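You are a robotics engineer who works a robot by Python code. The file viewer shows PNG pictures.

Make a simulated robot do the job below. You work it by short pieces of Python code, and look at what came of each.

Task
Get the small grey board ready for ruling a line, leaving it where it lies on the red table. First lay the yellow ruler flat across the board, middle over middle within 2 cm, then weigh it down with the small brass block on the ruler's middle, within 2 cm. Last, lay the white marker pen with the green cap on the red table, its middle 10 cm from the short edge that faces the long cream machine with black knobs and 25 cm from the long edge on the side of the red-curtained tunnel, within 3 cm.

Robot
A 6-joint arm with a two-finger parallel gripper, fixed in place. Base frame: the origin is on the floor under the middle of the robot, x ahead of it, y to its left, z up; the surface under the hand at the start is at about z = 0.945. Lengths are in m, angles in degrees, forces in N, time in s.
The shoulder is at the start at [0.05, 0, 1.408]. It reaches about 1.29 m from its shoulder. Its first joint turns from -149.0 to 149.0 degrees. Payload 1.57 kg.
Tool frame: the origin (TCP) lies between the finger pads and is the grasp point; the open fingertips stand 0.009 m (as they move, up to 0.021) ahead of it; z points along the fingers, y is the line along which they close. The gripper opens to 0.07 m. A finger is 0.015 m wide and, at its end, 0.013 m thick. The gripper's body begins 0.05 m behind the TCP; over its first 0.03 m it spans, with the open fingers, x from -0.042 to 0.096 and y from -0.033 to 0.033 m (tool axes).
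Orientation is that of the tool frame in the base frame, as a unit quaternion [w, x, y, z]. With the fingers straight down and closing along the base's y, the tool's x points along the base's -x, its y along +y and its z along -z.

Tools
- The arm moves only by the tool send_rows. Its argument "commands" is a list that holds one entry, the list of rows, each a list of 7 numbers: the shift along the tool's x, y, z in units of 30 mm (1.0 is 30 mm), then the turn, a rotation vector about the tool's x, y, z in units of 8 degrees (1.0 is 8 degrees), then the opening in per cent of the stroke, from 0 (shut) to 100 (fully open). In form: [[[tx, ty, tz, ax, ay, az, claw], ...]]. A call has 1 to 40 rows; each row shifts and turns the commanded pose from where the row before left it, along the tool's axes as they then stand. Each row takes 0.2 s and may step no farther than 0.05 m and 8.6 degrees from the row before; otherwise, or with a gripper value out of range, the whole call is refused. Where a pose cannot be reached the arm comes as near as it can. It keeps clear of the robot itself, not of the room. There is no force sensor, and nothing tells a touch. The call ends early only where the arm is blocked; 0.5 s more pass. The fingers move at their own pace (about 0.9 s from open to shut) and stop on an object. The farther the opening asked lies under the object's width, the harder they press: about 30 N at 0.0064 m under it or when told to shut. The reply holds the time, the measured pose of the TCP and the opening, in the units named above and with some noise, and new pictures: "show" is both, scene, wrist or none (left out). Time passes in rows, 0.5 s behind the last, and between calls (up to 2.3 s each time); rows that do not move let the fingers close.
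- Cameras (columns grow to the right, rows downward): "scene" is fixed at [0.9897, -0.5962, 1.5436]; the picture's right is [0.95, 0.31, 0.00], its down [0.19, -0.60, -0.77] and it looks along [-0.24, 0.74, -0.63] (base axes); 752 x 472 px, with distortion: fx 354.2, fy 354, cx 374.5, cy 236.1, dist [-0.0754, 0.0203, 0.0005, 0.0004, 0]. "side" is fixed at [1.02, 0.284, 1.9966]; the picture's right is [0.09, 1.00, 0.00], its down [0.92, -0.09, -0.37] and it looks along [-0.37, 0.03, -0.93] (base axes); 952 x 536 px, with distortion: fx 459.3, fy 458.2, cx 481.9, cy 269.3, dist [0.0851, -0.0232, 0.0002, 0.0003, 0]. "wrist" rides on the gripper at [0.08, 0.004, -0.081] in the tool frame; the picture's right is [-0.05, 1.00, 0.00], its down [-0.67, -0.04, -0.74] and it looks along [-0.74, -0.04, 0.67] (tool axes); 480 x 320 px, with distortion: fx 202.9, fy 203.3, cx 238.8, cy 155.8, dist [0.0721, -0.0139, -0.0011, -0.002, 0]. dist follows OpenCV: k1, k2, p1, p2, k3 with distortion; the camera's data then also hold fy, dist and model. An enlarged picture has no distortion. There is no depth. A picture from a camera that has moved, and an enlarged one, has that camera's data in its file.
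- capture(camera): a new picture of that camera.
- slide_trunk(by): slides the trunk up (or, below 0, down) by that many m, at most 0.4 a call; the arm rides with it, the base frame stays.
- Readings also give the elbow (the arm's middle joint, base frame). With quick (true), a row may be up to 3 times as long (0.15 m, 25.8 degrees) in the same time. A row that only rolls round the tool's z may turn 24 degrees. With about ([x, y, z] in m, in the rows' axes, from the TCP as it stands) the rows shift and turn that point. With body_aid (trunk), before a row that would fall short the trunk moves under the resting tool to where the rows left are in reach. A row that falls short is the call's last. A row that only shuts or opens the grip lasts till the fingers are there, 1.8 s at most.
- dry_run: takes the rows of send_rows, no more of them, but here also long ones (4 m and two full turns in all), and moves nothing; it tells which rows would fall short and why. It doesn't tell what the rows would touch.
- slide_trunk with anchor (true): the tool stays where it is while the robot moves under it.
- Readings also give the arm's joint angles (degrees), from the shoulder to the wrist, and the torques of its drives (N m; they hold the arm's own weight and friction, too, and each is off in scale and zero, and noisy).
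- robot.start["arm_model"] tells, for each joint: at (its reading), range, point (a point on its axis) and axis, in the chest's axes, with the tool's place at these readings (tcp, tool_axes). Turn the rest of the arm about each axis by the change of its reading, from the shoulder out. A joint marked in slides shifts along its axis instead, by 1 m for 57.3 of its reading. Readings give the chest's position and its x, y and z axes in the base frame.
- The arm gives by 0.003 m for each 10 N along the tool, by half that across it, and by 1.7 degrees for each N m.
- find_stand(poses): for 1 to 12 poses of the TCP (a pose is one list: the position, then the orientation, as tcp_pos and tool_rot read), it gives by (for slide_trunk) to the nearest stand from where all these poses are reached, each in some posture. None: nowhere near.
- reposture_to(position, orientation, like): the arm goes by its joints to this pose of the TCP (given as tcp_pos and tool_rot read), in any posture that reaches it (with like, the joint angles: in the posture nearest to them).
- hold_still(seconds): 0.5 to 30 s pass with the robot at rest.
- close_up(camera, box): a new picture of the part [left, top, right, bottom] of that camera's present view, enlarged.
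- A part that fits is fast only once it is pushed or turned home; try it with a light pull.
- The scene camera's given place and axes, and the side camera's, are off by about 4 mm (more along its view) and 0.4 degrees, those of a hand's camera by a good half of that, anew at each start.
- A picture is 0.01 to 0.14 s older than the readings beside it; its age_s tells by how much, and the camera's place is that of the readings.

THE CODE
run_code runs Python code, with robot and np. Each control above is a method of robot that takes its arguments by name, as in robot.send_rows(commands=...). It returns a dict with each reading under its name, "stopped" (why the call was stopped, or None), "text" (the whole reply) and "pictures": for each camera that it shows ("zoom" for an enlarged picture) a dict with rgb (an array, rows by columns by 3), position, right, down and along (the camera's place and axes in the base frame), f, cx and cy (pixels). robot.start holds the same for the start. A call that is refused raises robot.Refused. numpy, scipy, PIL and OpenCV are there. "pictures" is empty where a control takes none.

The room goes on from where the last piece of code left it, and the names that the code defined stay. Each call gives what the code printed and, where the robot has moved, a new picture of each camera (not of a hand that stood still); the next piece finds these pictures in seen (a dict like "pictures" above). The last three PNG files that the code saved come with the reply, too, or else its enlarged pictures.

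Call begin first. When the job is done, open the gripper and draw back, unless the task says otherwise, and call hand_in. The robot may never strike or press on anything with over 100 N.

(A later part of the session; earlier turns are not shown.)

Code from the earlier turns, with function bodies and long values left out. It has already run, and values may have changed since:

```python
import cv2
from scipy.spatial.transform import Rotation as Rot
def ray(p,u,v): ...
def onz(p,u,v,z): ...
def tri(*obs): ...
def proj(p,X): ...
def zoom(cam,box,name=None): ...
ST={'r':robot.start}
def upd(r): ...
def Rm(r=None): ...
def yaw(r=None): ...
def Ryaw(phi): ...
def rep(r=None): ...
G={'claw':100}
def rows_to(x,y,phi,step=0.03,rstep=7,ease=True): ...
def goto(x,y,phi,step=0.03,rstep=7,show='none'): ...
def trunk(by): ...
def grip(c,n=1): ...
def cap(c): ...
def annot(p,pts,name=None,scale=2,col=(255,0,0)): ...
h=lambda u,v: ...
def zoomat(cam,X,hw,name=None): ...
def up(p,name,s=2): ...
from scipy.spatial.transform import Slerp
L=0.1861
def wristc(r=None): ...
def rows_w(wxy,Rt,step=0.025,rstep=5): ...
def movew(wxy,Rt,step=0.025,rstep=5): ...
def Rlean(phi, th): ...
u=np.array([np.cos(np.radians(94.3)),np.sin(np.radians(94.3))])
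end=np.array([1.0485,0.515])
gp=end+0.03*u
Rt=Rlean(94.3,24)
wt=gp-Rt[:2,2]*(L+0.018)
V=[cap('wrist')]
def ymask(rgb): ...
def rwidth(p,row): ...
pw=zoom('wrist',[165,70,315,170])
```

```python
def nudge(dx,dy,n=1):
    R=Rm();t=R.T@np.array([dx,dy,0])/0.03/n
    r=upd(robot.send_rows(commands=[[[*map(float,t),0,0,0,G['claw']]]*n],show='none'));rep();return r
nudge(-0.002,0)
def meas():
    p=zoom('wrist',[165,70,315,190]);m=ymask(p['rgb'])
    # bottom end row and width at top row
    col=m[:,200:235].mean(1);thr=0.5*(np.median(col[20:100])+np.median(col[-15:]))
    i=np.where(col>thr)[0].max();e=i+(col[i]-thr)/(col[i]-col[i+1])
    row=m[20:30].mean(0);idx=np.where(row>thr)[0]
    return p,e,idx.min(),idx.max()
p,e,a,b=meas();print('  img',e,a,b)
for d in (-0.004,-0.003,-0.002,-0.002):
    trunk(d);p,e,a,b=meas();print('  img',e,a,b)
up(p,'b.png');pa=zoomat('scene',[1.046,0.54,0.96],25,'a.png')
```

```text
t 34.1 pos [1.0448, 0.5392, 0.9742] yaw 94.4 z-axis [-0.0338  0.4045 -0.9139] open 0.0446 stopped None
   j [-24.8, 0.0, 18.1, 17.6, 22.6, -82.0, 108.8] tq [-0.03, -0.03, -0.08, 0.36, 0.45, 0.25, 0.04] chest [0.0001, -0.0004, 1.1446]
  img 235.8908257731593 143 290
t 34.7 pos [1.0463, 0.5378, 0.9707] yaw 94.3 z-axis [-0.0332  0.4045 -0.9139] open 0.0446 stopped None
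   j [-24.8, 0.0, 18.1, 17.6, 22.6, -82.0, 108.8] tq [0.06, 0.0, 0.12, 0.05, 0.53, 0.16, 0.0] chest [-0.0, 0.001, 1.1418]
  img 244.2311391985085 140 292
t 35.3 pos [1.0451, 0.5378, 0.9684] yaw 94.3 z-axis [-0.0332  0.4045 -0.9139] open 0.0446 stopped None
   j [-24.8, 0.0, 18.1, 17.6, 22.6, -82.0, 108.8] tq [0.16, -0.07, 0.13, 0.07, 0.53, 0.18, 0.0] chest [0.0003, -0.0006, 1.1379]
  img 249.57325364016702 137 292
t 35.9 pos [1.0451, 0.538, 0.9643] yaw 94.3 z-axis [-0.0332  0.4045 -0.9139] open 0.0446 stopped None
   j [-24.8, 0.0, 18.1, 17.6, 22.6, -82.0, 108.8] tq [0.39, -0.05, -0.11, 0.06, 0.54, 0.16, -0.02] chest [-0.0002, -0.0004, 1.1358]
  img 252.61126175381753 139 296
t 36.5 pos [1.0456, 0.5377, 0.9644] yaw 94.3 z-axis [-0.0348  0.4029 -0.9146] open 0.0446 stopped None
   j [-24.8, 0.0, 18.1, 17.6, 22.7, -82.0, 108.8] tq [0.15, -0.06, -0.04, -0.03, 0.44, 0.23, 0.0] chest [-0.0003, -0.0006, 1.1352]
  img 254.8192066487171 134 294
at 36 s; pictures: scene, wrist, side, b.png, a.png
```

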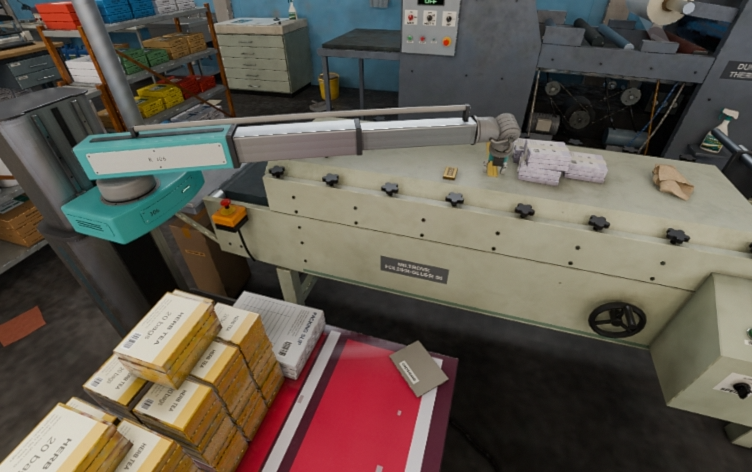

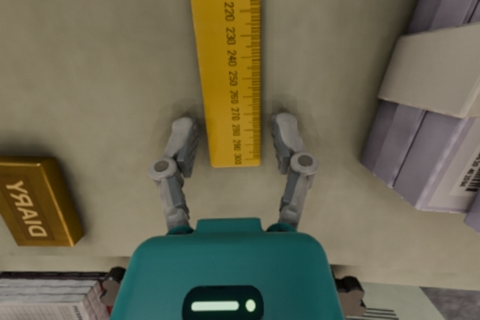

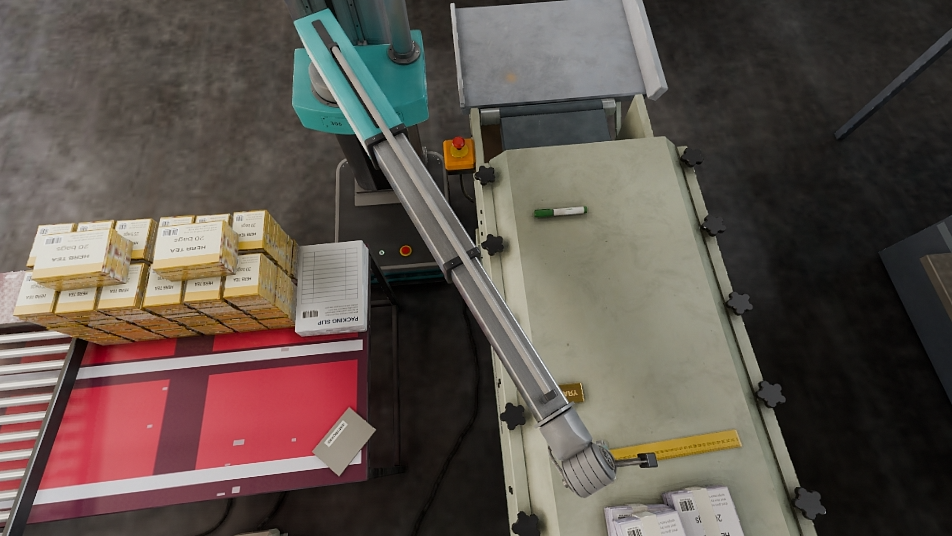

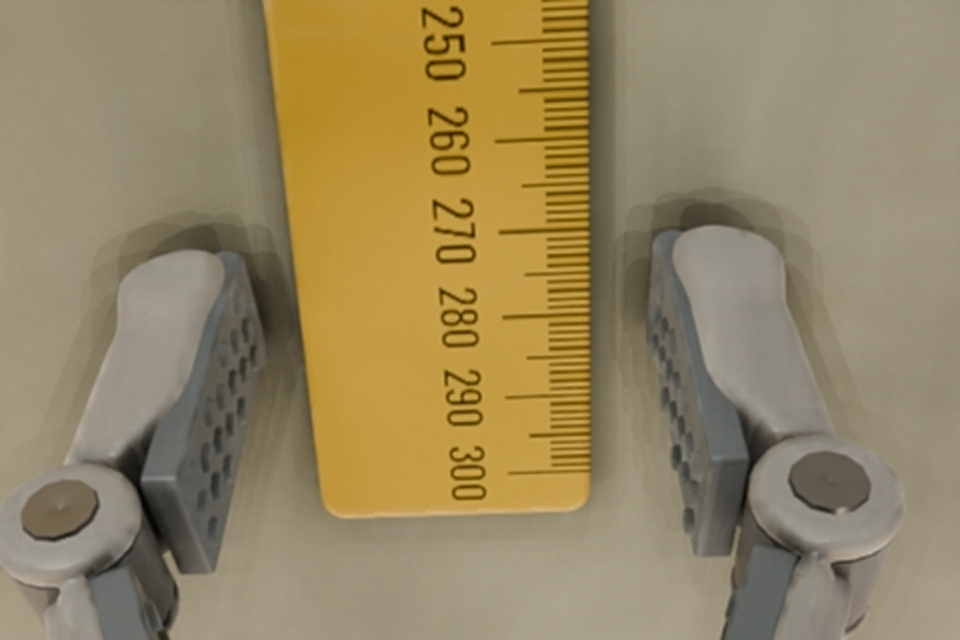

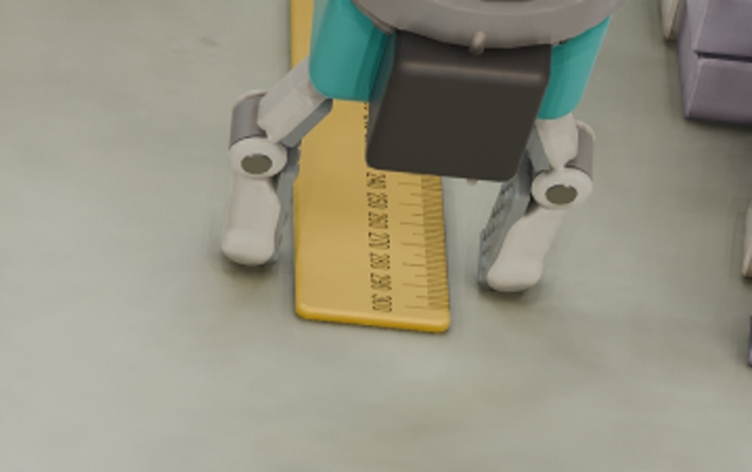

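```python
def shift(p0,p1,box):
    g0=cv2.cvtColor(p0['rgb'],cv2.COLOR_RGB2GRAY).astype(np.float32);g1=cv2.cvtColor(p1['rgb'],cv2.COLOR_RGB2GRAY).astype(np.float32)
    l,t,r_,b=box;m=cv2.matchTemplate(g1,g0[t:b,l:r_],cv2.TM_CCOEFF_NORMED);_,mx,_,(x,y)=cv2.minMaxLoc(m)
    sub=lambda a,b,c:0.5*(a-c)/(a-2*b+c)
    return round(float(x+sub(*m[y,x-1:x+2])-l),2),round(float(y+sub(*m[y-1:y+2,x])-t),2),round(mx,3)
p0=pa
for d in (-0.0015,-0.0015):
    trunk(d);upd(robot.hold_still(seconds=0.5));p,e,a,b=meas();pa=zoomat('scene',[1.046,0.54,0.96],25,'a.png')
    print('  img',e,a,b,'hinge',shift(p0,pa,(232,140,284,182)),shift(p0,pa,(534,170,592,212)),'cam',shift(p0,pa,(380,110,540,190)))
up(p,'b.png')
```

```text
t 37.0 pos [1.0454, 0.5377, 0.9642] yaw 94.4 z-axis [-0.0307  0.4043 -0.9141] open 0.0452 stopped None
   j [-24.8, 0.0, 18.1, 17.6, 22.7, -81.9, 108.7] tq [0.52, -0.06, -1.63, -1.61, -0.2, -0.25, 0.03] chest [-0.0003, -0.001, 1.1334]
  img 255.88885050916042 135 295 hinge (-2.97, 2.14, 0.994) (-0.81, 1.68, 0.989) cam (-1.42, 2.83, 0.985)
t 38.5 pos [1.0447, 0.5371, 0.9638] yaw 94.4 z-axis [-0.0297  0.4138 -0.9099] open 0.0465 stopped None
   j [-24.7, 0.0, 18.1, 17.6, 23.1, -81.6, 108.6] tq [1.06, -0.07, -4.92, -4.71, -1.11, -1.37, 0.12] chest [-0.0005, -0.0003, 1.1308]
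  img 257.092084500461 137 297 hinge (-8.82, 3.79, 0.987) (-1.75, 3.04, 0.988) cam (-3.31, 7.39, 0.967)
at 39 s; pictures: scene, wrist, side, a.png, b.png
```

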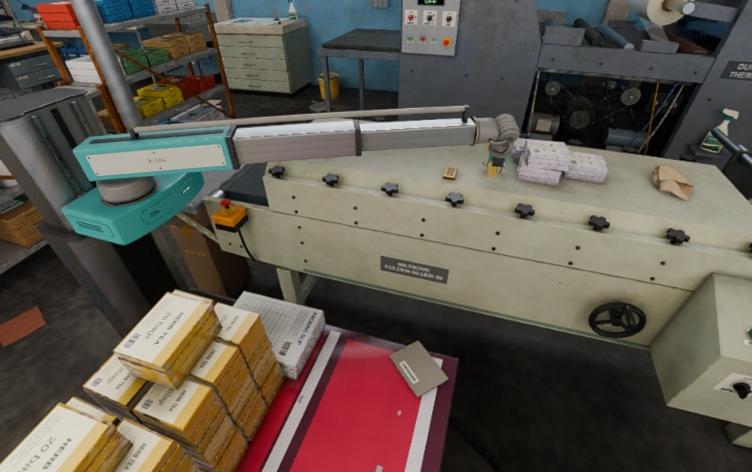

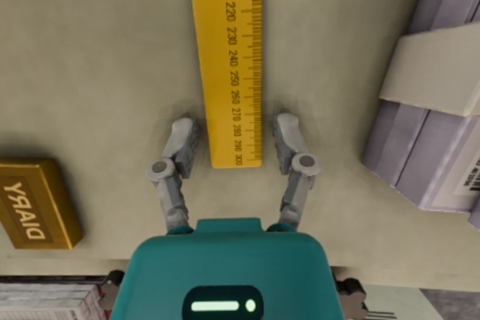

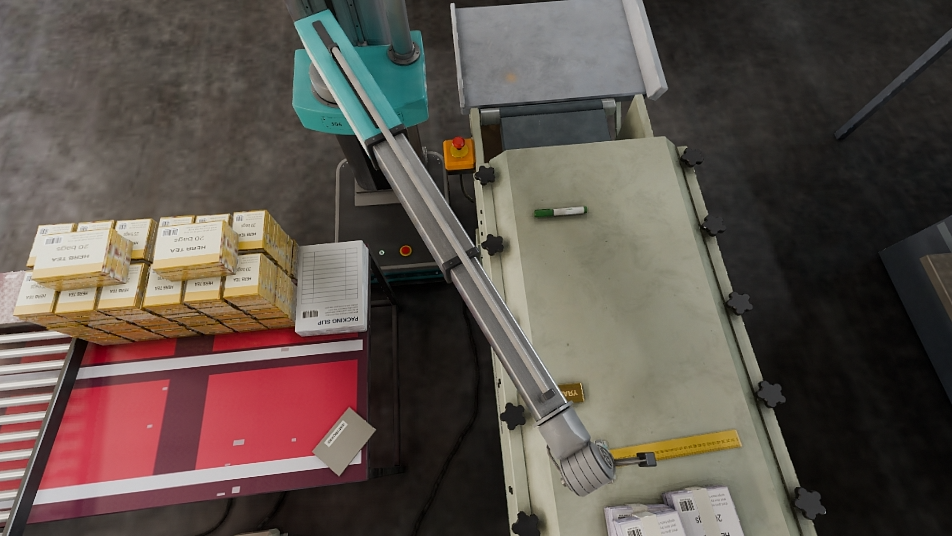

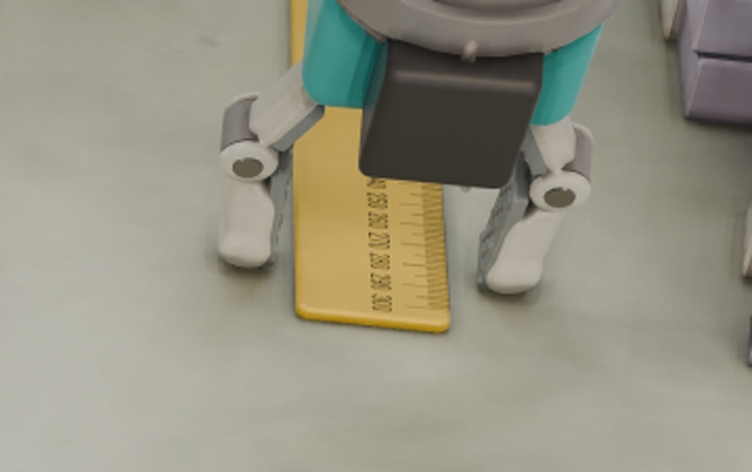

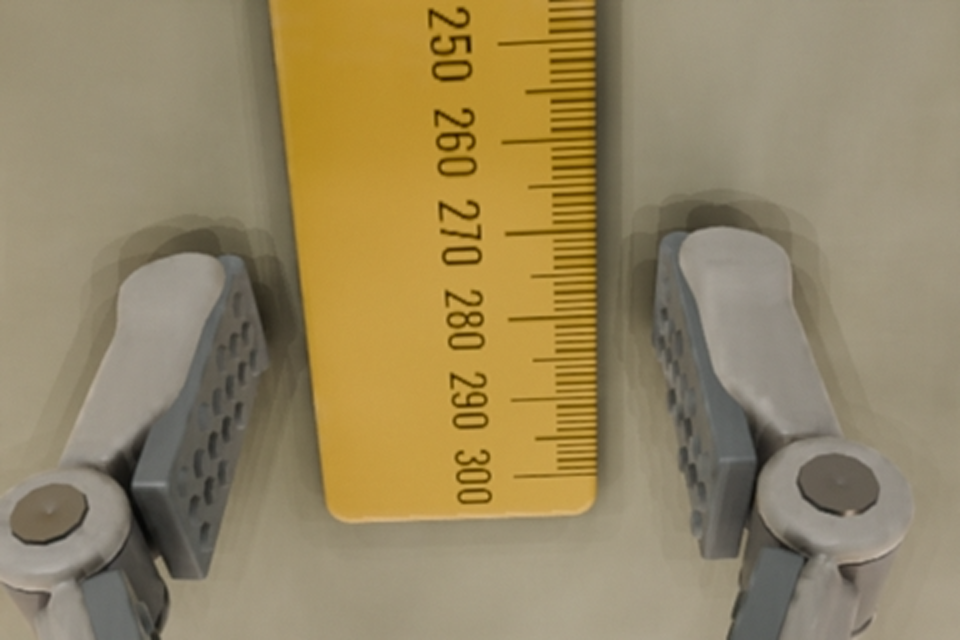

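```python
trunk(0.0048)
grip(54)
grip(36);upd(robot.hold_still(seconds=0.5));rep()
p,e,a,b=meas();up(p,'b.png');pa=zoomat('scene',[1.046,0.54,0.96],25,'a.png')
```

```text
t 39.7 pos [1.0449, 0.5371, 0.965] yaw 94.3 z-axis [-0.0334  0.4096 -0.9117] open 0.0437 stopped None
   j [-24.8, 0.0, 18.0, 17.6, 22.9, -82.0, 108.8] tq [0.58, -0.02, 0.58, 0.38, 0.59, 0.11, 0.03] chest [-0.0009, -0.0001, 1.1354]
t 40.3 pos [1.0453, 0.537, 0.9651] yaw 94.3 z-axis [-0.0334  0.4096 -0.9117] open 0.0376 stopped None
   j [-24.7, 0.0, 18.1, 17.6, 22.9, -82.0, 108.8] tq [-0.24, -0.04, -0.65, -0.68, 0.49, 0.1, 0.01] chest [-0.0007, -0.0001, 1.1356]
t 41.1 pos [1.0446, 0.5374, 0.9668] yaw 94.3 z-axis [-0.0334  0.4096 -0.9117] open 0.034 stopped None
   j [-24.7, 0.0, 18.1, 17.6, 22.9, -81.9, 108.8] tq [0.2, 0.0, -0.23, 0.02, 0.45, 0.14, 0.01] chest [-0.0001, -0.0008, 1.1359]
t 41.6 pos [1.0446, 0.5374, 0.9668] yaw 94.3 z-axis [-0.0334  0.4096 -0.9117] open 0.034 stopped None
   j [-24.7, 0.0, 18.1, 17.6, 22.9, -81.9, 108.8] tq [0.17, -0.04, -0.11, -0.13, 0.48, 0.14, 0.02] chest [-0.0001, -0.0008, 1.1359]
at 42 s; pictures: scene, wrist, side, b.png, a.png
```

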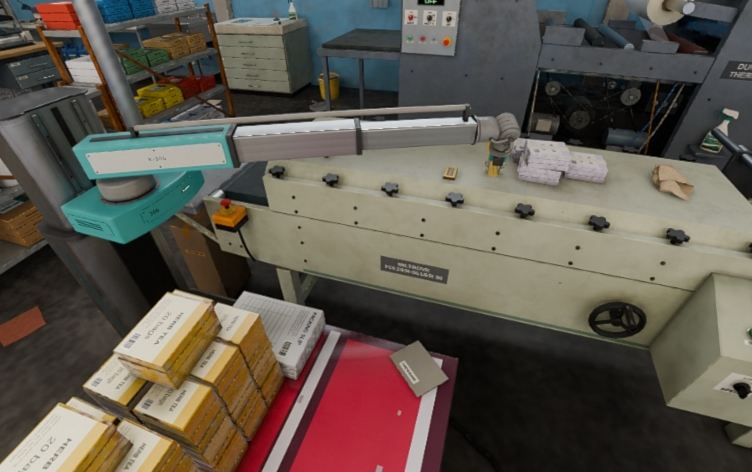

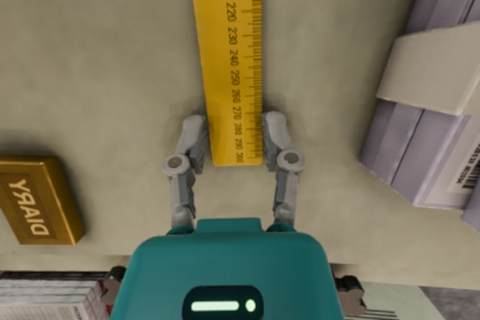

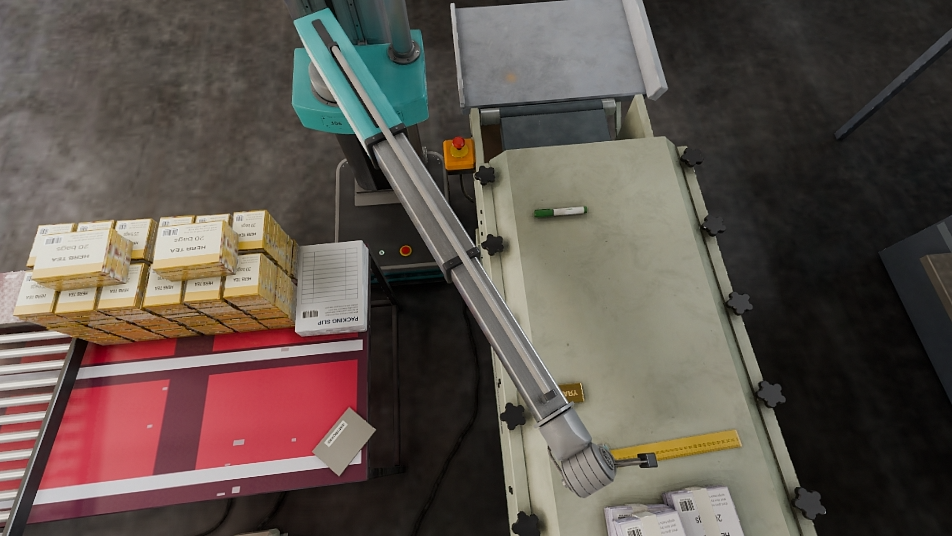

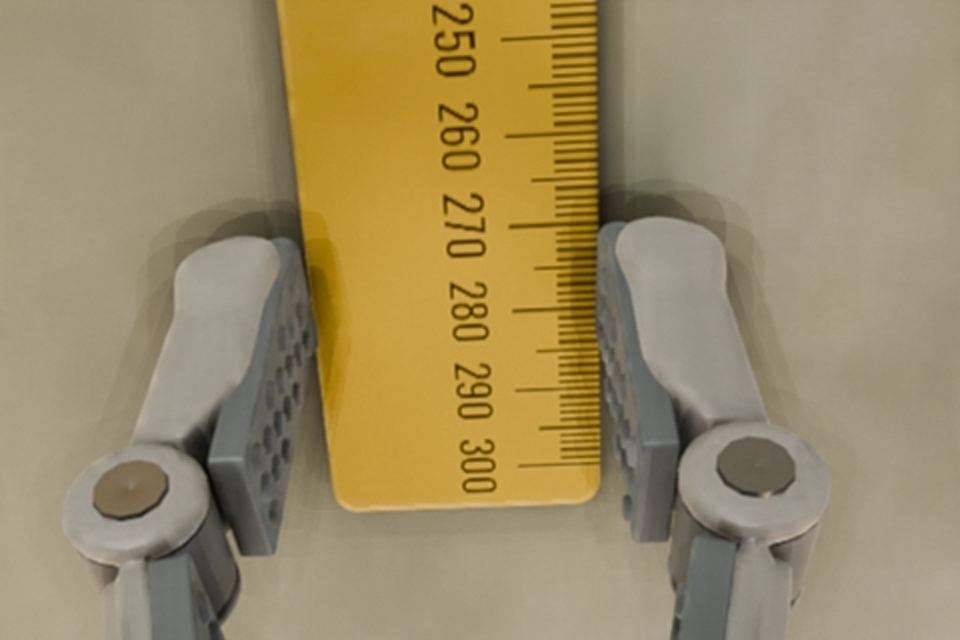

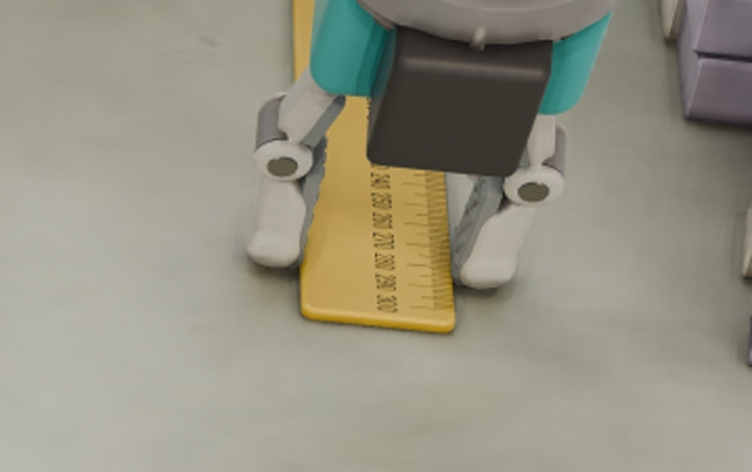

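```python
trunk(0.002)
nudge(-0.018,-0.03,n=6)
nudge(-0.035,-0.05,n=10)
p,e,a,b=meas();up(p,'b.png')
```

```text
t 42.2 pos [1.0444, 0.5366, 0.9663] yaw 94.3 z-axis [-0.0334  0.4096 -0.9117] open 0.034 stopped None
   j [-24.7, 0.0, 18.1, 17.6, 22.9, -82.0, 108.8] tq [-0.57, -0.06, 0.18, 0.12, 0.54, 0.17, 0.02] chest [-0.0003, -0.0006, 1.1384]
t 43.7 pos [1.0264, 0.5081, 0.9668] yaw 94.3 z-axis [-0.0334  0.4096 -0.9117] open 0.034 stopped None
   j [-23.8, 0.0, 17.2, 16.8, 23.0, -82.3, 107.8] tq [0.2, -0.05, -0.03, 0.3, 0.5, 0.11, 0.01] chest [-0.0003, -0.0006, 1.1384]
t 46.0 pos [0.9913, 0.4579, 0.9679] yaw 94.3 z-axis [-0.0333  0.4071 -0.9128] open 0.034 stopped None
   j [-22.0, 0.0, 15.7, 15.3, 23.2, -83.1, 106.2] tq [0.33, -0.09, 0.12, -0.04, 0.5, 0.08, -0.01] chest [-0.0003, -0.0006, 1.1383]
at 46 s; pictures: scene, wrist, side, b.png
```

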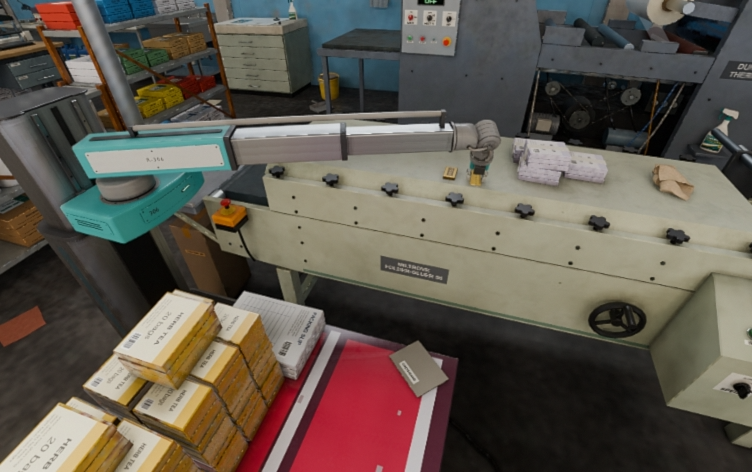

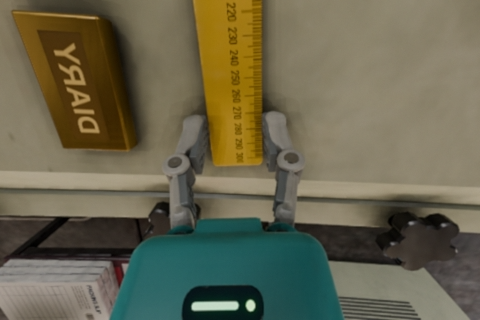

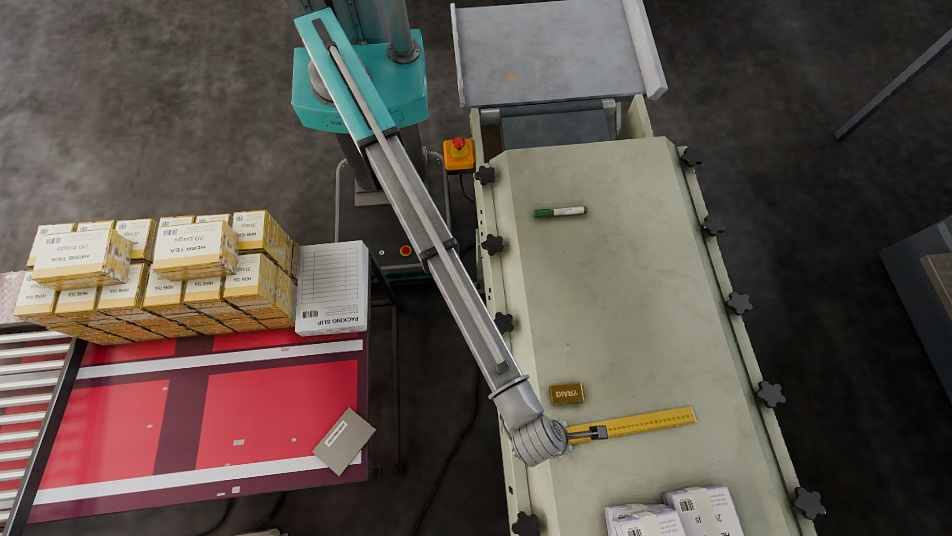

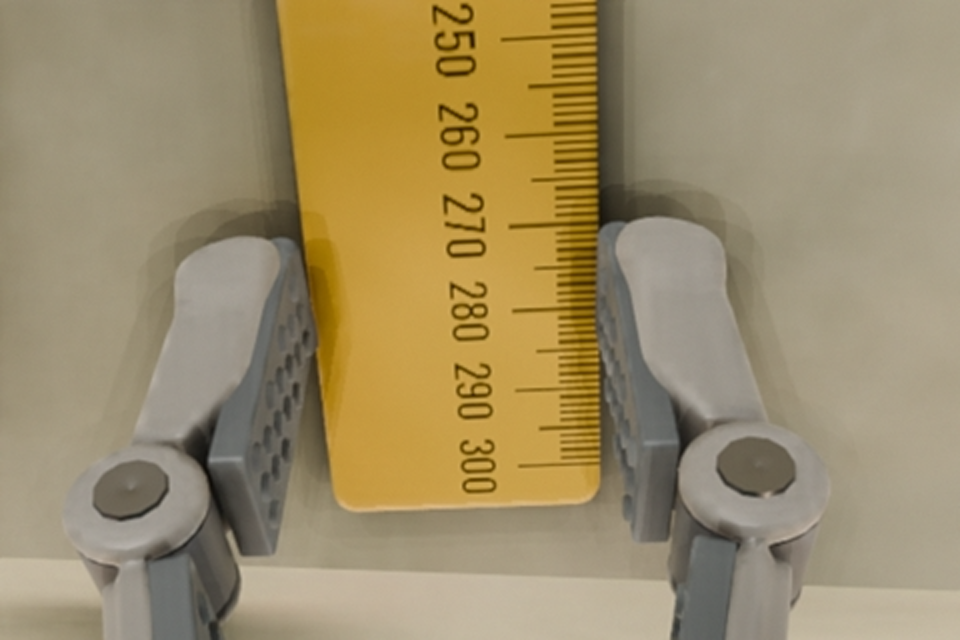

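```python
trunk(-0.0015)
grip(66)
trunk(0.07)
pz=zoom('side',[540,370,730,477],'a.png')
movew([0.979,0.588],Ryaw(94.3),step=0.02)
upd(robot.hold_still(seconds=0.5))
pw=zoom('wrist',[150,0,330,210]);up(pw,'b.png')
print(pw['position'])
```

```text
t 46.5 pos [0.992, 0.4589, 0.9659] yaw 94.4 z-axis [-0.0338  0.4123 -0.9104] open 0.034 stopped None
   j [-21.9, 0.0, 15.7, 15.3, 23.4, -83.0, 106.1] tq [0.39, -0.02, -0.07, -0.1, 0.53, 0.15, 0.0] chest [0.001, 0.0007, 1.1368]
t 47.5 pos [0.9921, 0.4589, 0.9654] yaw 94.4 z-axis [-0.0338  0.4045 -0.9139] open 0.0459 stopped None
   j [-22.0, 0.0, 15.8, 15.3, 22.9, -83.0, 106.2] tq [-0.46, -0.08, 0.04, 0.06, 0.48, 0.17, 0.01] chest [0.0009, 0.0007, 1.1369]
t 48.9 pos [0.991, 0.4571, 1.0354] yaw 94.4 z-axis [-0.0334  0.4017 -0.9152] open 0.0459 stopped None
   j [-22.0, 0.0, 15.7, 15.3, 22.8, -83.1, 106.2] tq [0.04, -0.04, 0.15, 0.17, 0.57, 0.14, -0.01] chest [0.0004, 0.0003, 1.2058]
t 52.0 pos [0.9787, 0.5905, 1.0198] yaw 94.1 z-axis [ 0.0027  0.0029 -1.    ] open 0.0459 stopped None
   j [-32.4, 0.0, 18.0, 17.5, 0.1, -89.7, 118.2] tq [0.53, -0.04, -0.29, -0.31, 0.01, 0.1, 0.02] chest [0.0002, 0.0004, 1.2058]
[0.9767 0.6692 1.101 ]
at 52 s; pictures: scene, wrist, side, a.png, b.png
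```

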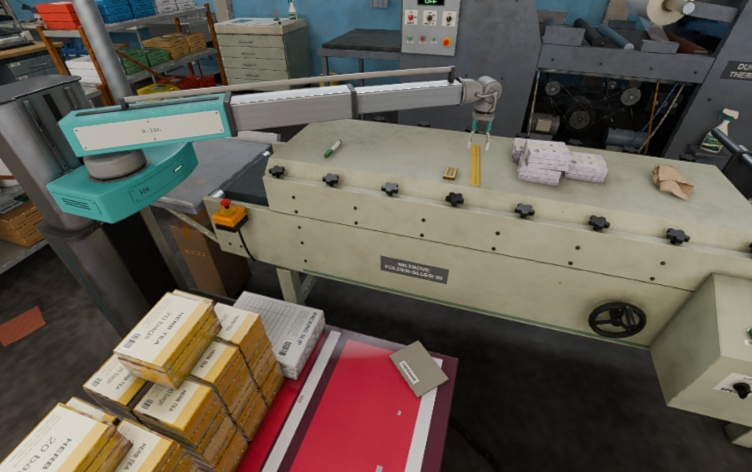

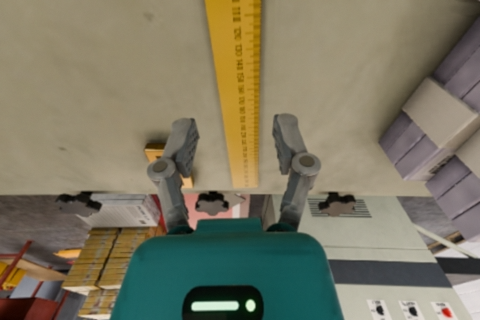

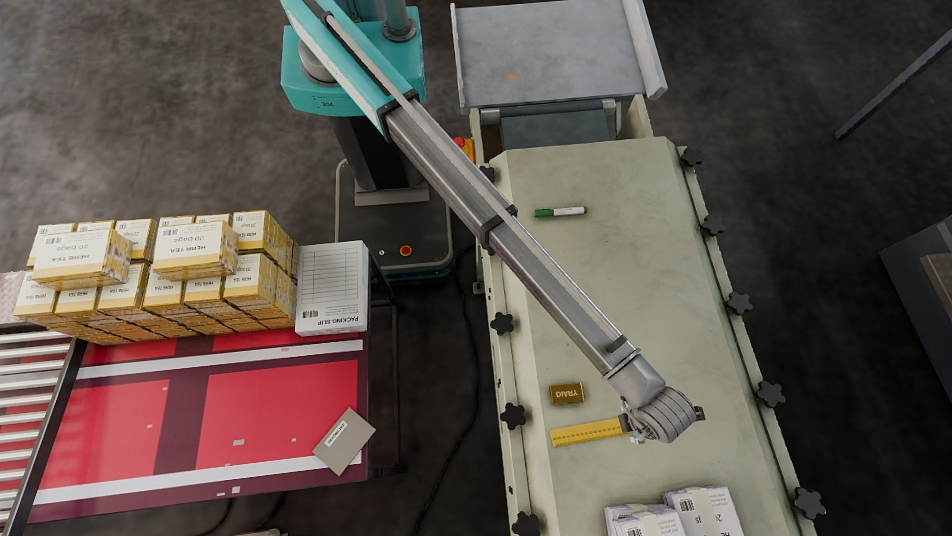

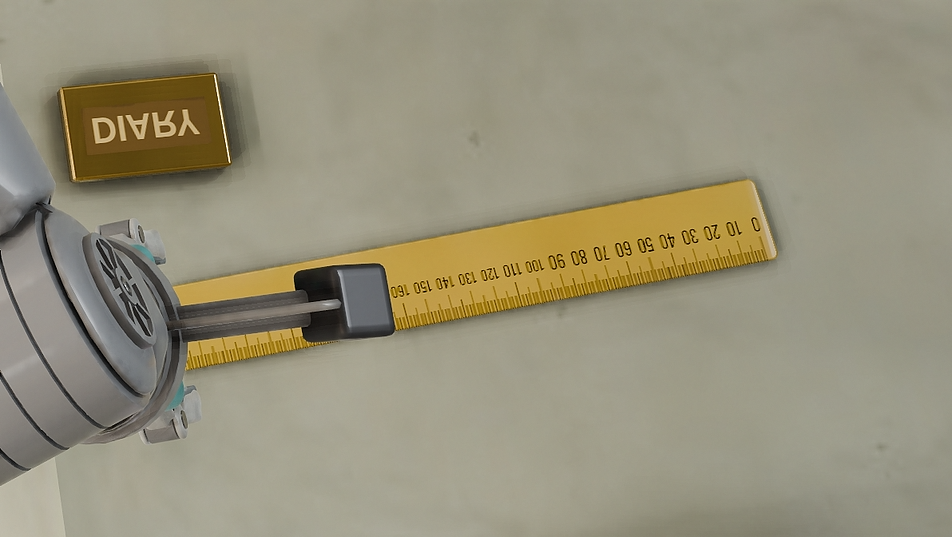

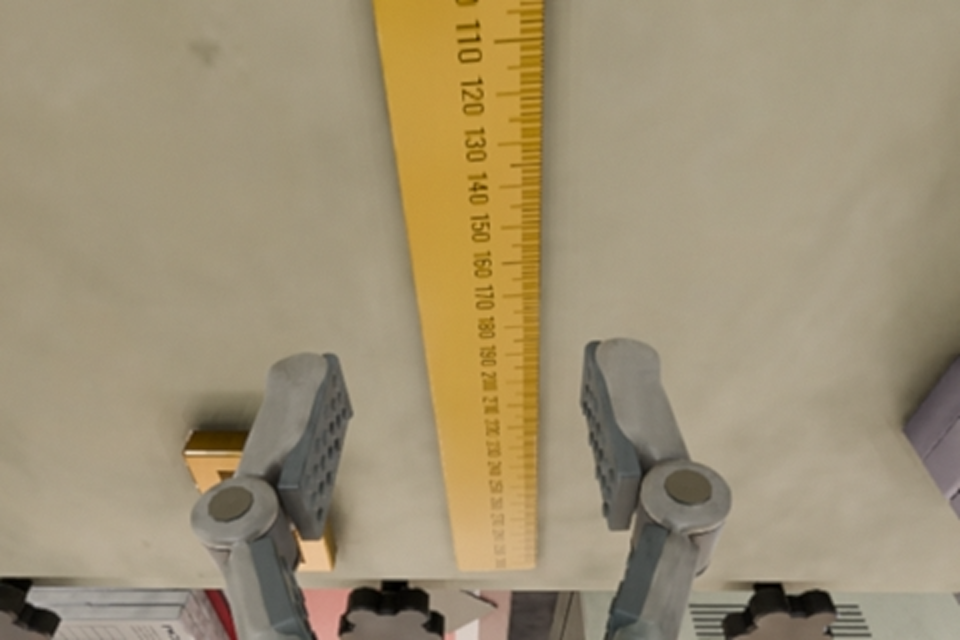

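```python
print(onz(pw,*h(470,227),0.948),onz(pw,*h(408,227),0.948),onz(pw,*h(541,227),0.948))
trunk(0.975-ST['r']['tcp_pos'][2])
upd(robot.hold_still(seconds=0.5))
pw=zoom('wrist',[165,70,315,170]);up(pw,'b.png')
pa=zoomat('scene',[0.98,0.589,0.96],25,'a.png')
```

```text
[0.9771 0.5915 0.948 ] [0.9615 0.5912 0.948 ] [0.995  0.5918 0.948 ]
t 53.6 pos [0.9789, 0.5873, 0.9751] yaw 94.1 z-axis [ 0.0027  0.0029 -1.    ] open 0.0459 stopped None
   j [-32.4, 0.0, 17.9, 17.5, 0.1, -89.7, 118.2] tq [-0.4, -0.04, 0.2, 0.07, 0.01, 0.04, 0.03] chest [0.0005, -0.0003, 1.1617]
at 54 s; pictures: scene, wrist, side, b.png, a.png
```

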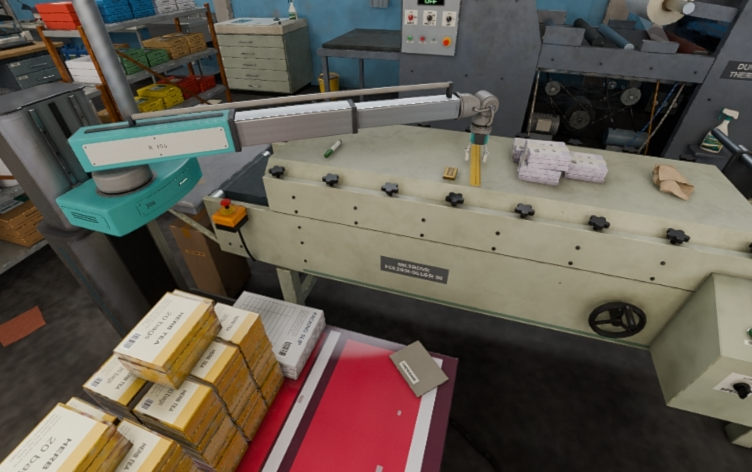

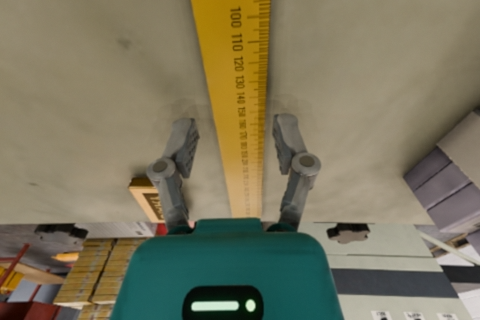

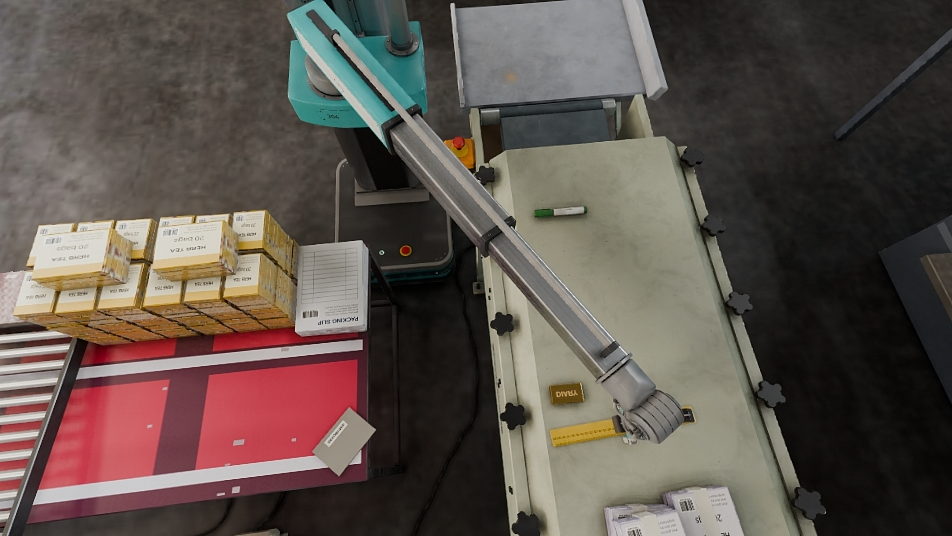

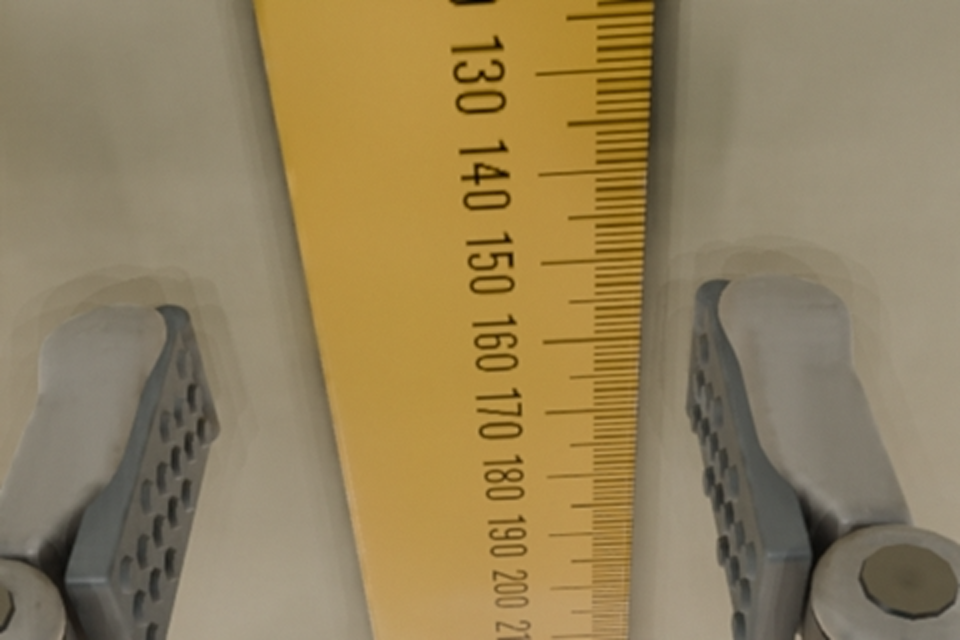

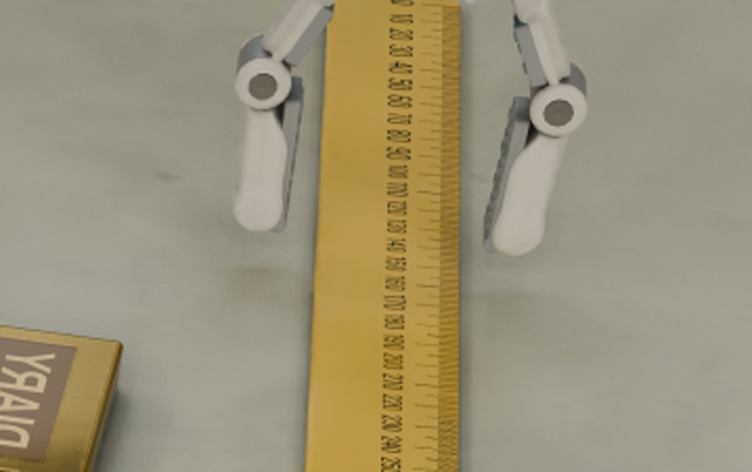

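```python
nudge(0.003,0.002)
trunk(-0.0098)
upd(robot.hold_still(seconds=0.5));rep()
pa=zoomat('scene',[0.98,0.589,0.96],25,'c.png')
grip(54)
grip(34);upd(robot.hold_still(seconds=0.5));rep()
pw=zoom('wrist',[165,70,315,170]);up(pw,'b.png')
pa=zoomat('scene',[0.98,0.589,0.96],25,'a.png')
```

```text
t 54.8 pos [0.9812, 0.591, 0.9741] yaw 94.1 z-axis [ 0.0027  0.0029 -1.    ] open 0.0459 stopped None
   j [-32.4, 0.0, 18.0, 17.6, 0.1, -89.7, 118.2] tq [0.28, -0.05, 0.74, 0.57, 0.01, 0.05, 0.01] chest [0.0004, -0.0004, 1.1616]
t 55.6 pos [0.9806, 0.5905, 0.9645] yaw 94.1 z-axis [ 0.0027  0.0029 -1.    ] open 0.0459 stopped None
   j [-32.4, 0.0, 18.0, 17.6, 0.1, -89.7, 118.2] tq [0.01, -0.03, -0.09, -0.14, 0.01, 0.02, 0.01] chest [0.0006, 0.0005, 1.1513]
t 56.1 pos [0.9807, 0.5906, 0.9644] yaw 94.1 z-axis [ 0.0027  0.0029 -1.    ] open 0.0459 stopped None
   j [-32.4, 0.0, 18.0, 17.6, 0.1, -89.7, 118.2] tq [0.0, -0.02, -0.34, -0.08, 0.01, 0.02, 0.01] chest [0.0007, 0.0006, 1.1514]
t 56.6 pos [0.9809, 0.5906, 0.965] yaw 94.1 z-axis [ 0.0027  0.0029 -1.    ] open 0.0378 stopped None
   j [-32.4, 0.0, 18.1, 17.6, 0.1, -89.7, 118.2] tq [0.13, -0.07, 0.13, 0.15, 0.01, 0.02, 0.01] chest [0.0007, 0.0006, 1.1524]
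t 58.0 pos [0.982, 0.5909, 0.9665] yaw 94.1 z-axis [ 0.0013  0.0043 -1.    ] open 0.024 stopped None
   j [-32.4, 0.0, 18.1, 17.6, 0.1, -89.8, 118.1] tq [0.57, -0.05, 0.33, 0.2, -0.08, -0.08, 0.01] chest [-0.0015, 0.0003, 1.153]
t 58.6 pos [0.982, 0.5909, 0.9665] yaw 94.1 z-axis [ 0.0027  0.0029 -1.    ] open 0.024 stopped None
   j [-32.4, 0.0, 18.1, 17.6, 0.1, -89.8, 118.1] tq [0.6, -0.06, 0.13, 0.15, -0.07, -0.01, 0.01] chest [-0.0015, 0.0003, 1.153]
at 59 s; pictures: scene, wrist, side, c.png, b.png, a.png
```

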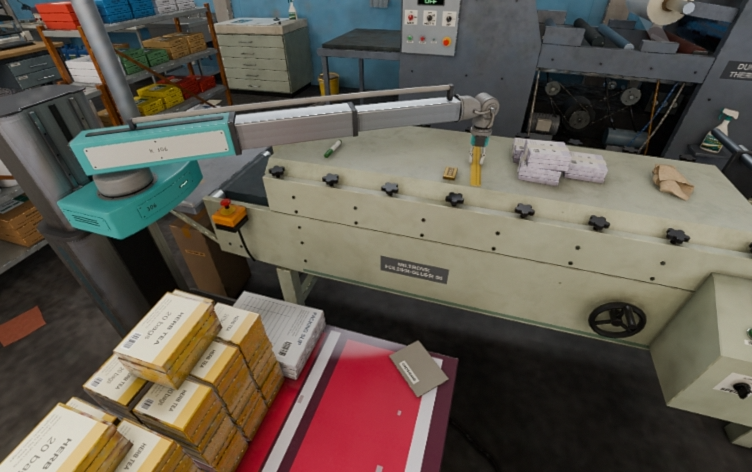

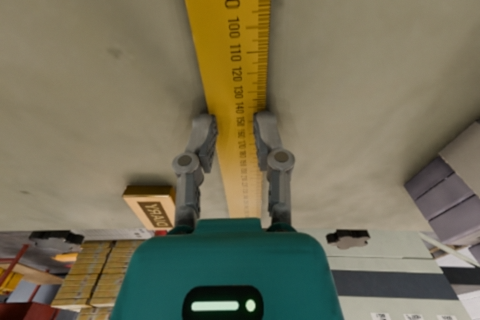

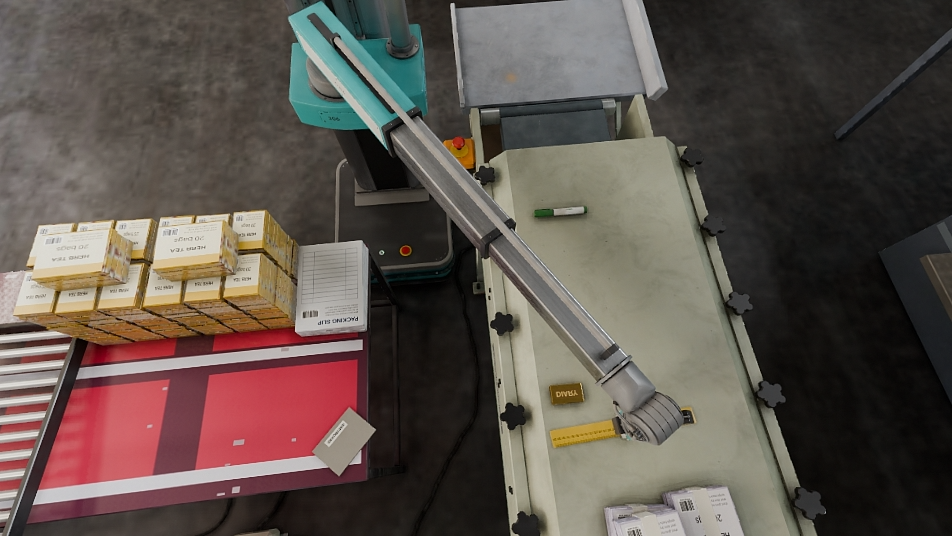

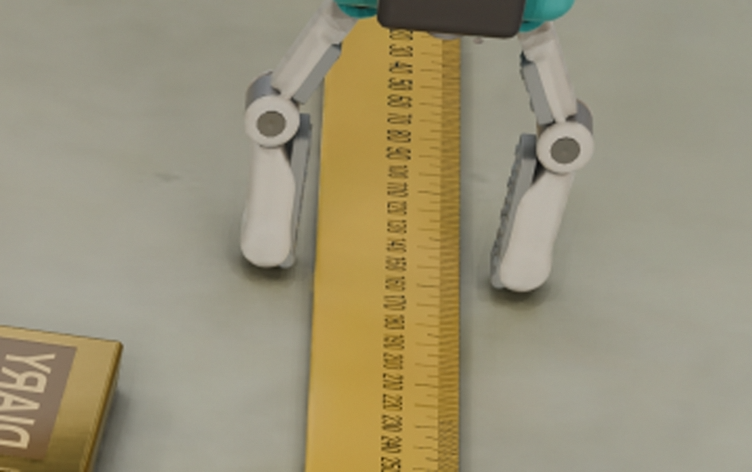

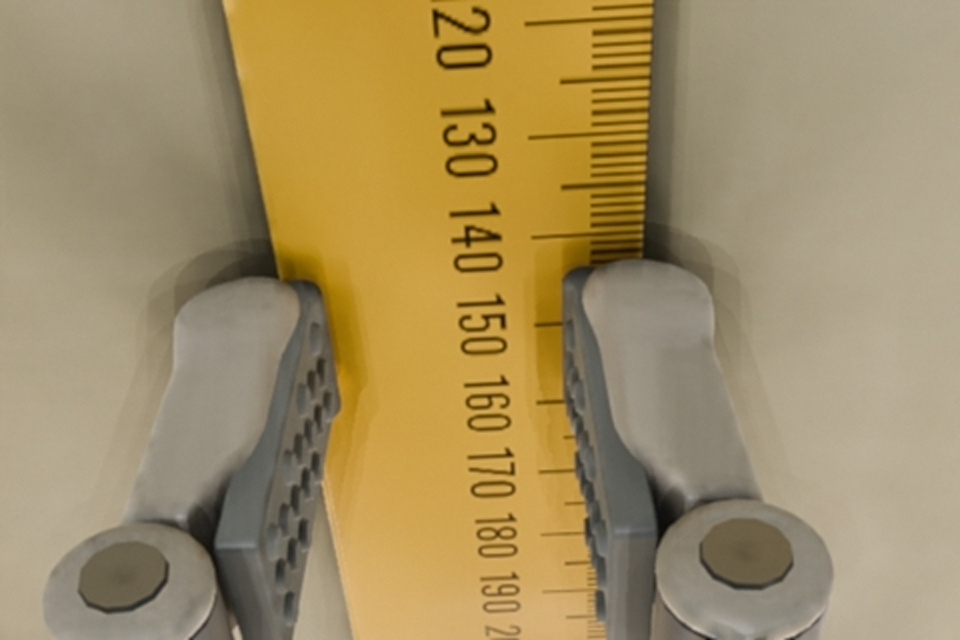

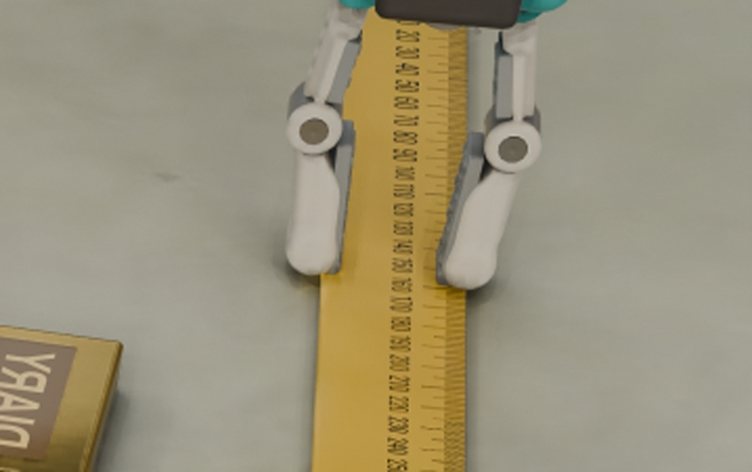

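```python
grip(60);upd(robot.hold_still(seconds=0.5));rep()
p0=zoomat('scene',[0.98,0.589,0.96],25,'c.png')
for d in (-0.001,-0.001,-0.001):
    trunk(d);upd(robot.hold_still(seconds=0.5));pa=zoomat('scene',[0.98,0.589,0.96],25,'a.png')
    print('  tipL',shift(p0,pa,(250,215,300,265)),'tipR',shift(p0,pa,(490,235,545,290)),'hinge',shift(p0,pa,(250,100,305,150)),shift(p0,pa,(530,125,590,175)),ST['r']['opening'])
pw=zoom('wrist',[165,70,315,170]);up(pw,'b.png')
```

```text
t 59.3 pos [0.9819, 0.5912, 0.9656] yaw 94.1 z-axis [ 0.0027  0.0029 -1.    ] open 0.0419 stopped None
   j [-32.3, 0.0, 18.0, 17.6, 0.1, -89.7, 118.1] tq [0.4, -0.04, 0.11, -0.2, 0.04, 0.02, -0.01] chest [0.0008, 0.0008, 1.1518]
t 59.8 pos [0.982, 0.5912, 0.9655] yaw 94.1 z-axis [ 0.0027  0.0029 -1.    ] open 0.0419 stopped None
   j [-32.3, 0.0, 18.0, 17.6, 0.1, -89.7, 118.1] tq [-0.14, -0.07, 0.01, 0.17, 0.0, 0.02, 0.0] chest [0.0009, 0.0009, 1.152]
t 60.4 pos [0.9822, 0.591, 0.9643] yaw 94.1 z-axis [ 0.0027  0.0029 -1.    ] open 0.0419 stopped None
   j [-32.3, 0.0, 18.1, 17.6, 0.1, -89.7, 118.1] tq [0.33, -0.02, 0.09, -0.16, -0.01, 0.02, 0.01] chest [0.0006, -0.0001, 1.1512]
  tipL (-0.24, 4.44, 0.983) tipR (0.15, 4.44, 0.987) hinge (-0.04, 5.4, 0.989) (-0.24, 5.51, 0.987) 0.0419
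t 61.7 pos [0.9819, 0.5895, 0.9642] yaw 94.1 z-axis [-0.0001  0.0028 -1.    ] open 0.0419 stopped None
   j [-32.4, 0.0, 18.1, 17.6, 0.1, -89.8, 118.1] tq [-1.53, -0.04, 0.68, 0.51, 0.17, 0.05, 0.01] chest [0.0006, -0.0001, 1.1495]
  tipL (-4.0, 5.99, 0.942) tipR (-3.2, 5.87, 0.957) hinge (-3.53, 8.35, 0.987) (-3.69, 8.53, 0.988) 0.0419
t 62.7 pos [0.9817, 0.5899, 0.9642] yaw 94.3 z-axis [-0.0001  0.0028 -1.    ] open 0.0419 stopped None
   j [-32.4, 0.0, 18.1, 17.6, 0.1, -89.8, 118.1] tq [-0.16, -0.08, 0.17, -0.08, 0.12, 0.08, 0.04] chest [0.0005, -0.0001, 1.1495]
  tipL (-3.96, 6.03, 0.942) tipR (-3.18, 5.92, 0.957) hinge (-3.55, 8.35, 0.987) (-3.58, 8.63, 0.988) 0.0419
at 63 s; pictures: scene, wrist, side, c.png, a.png, b.png
```

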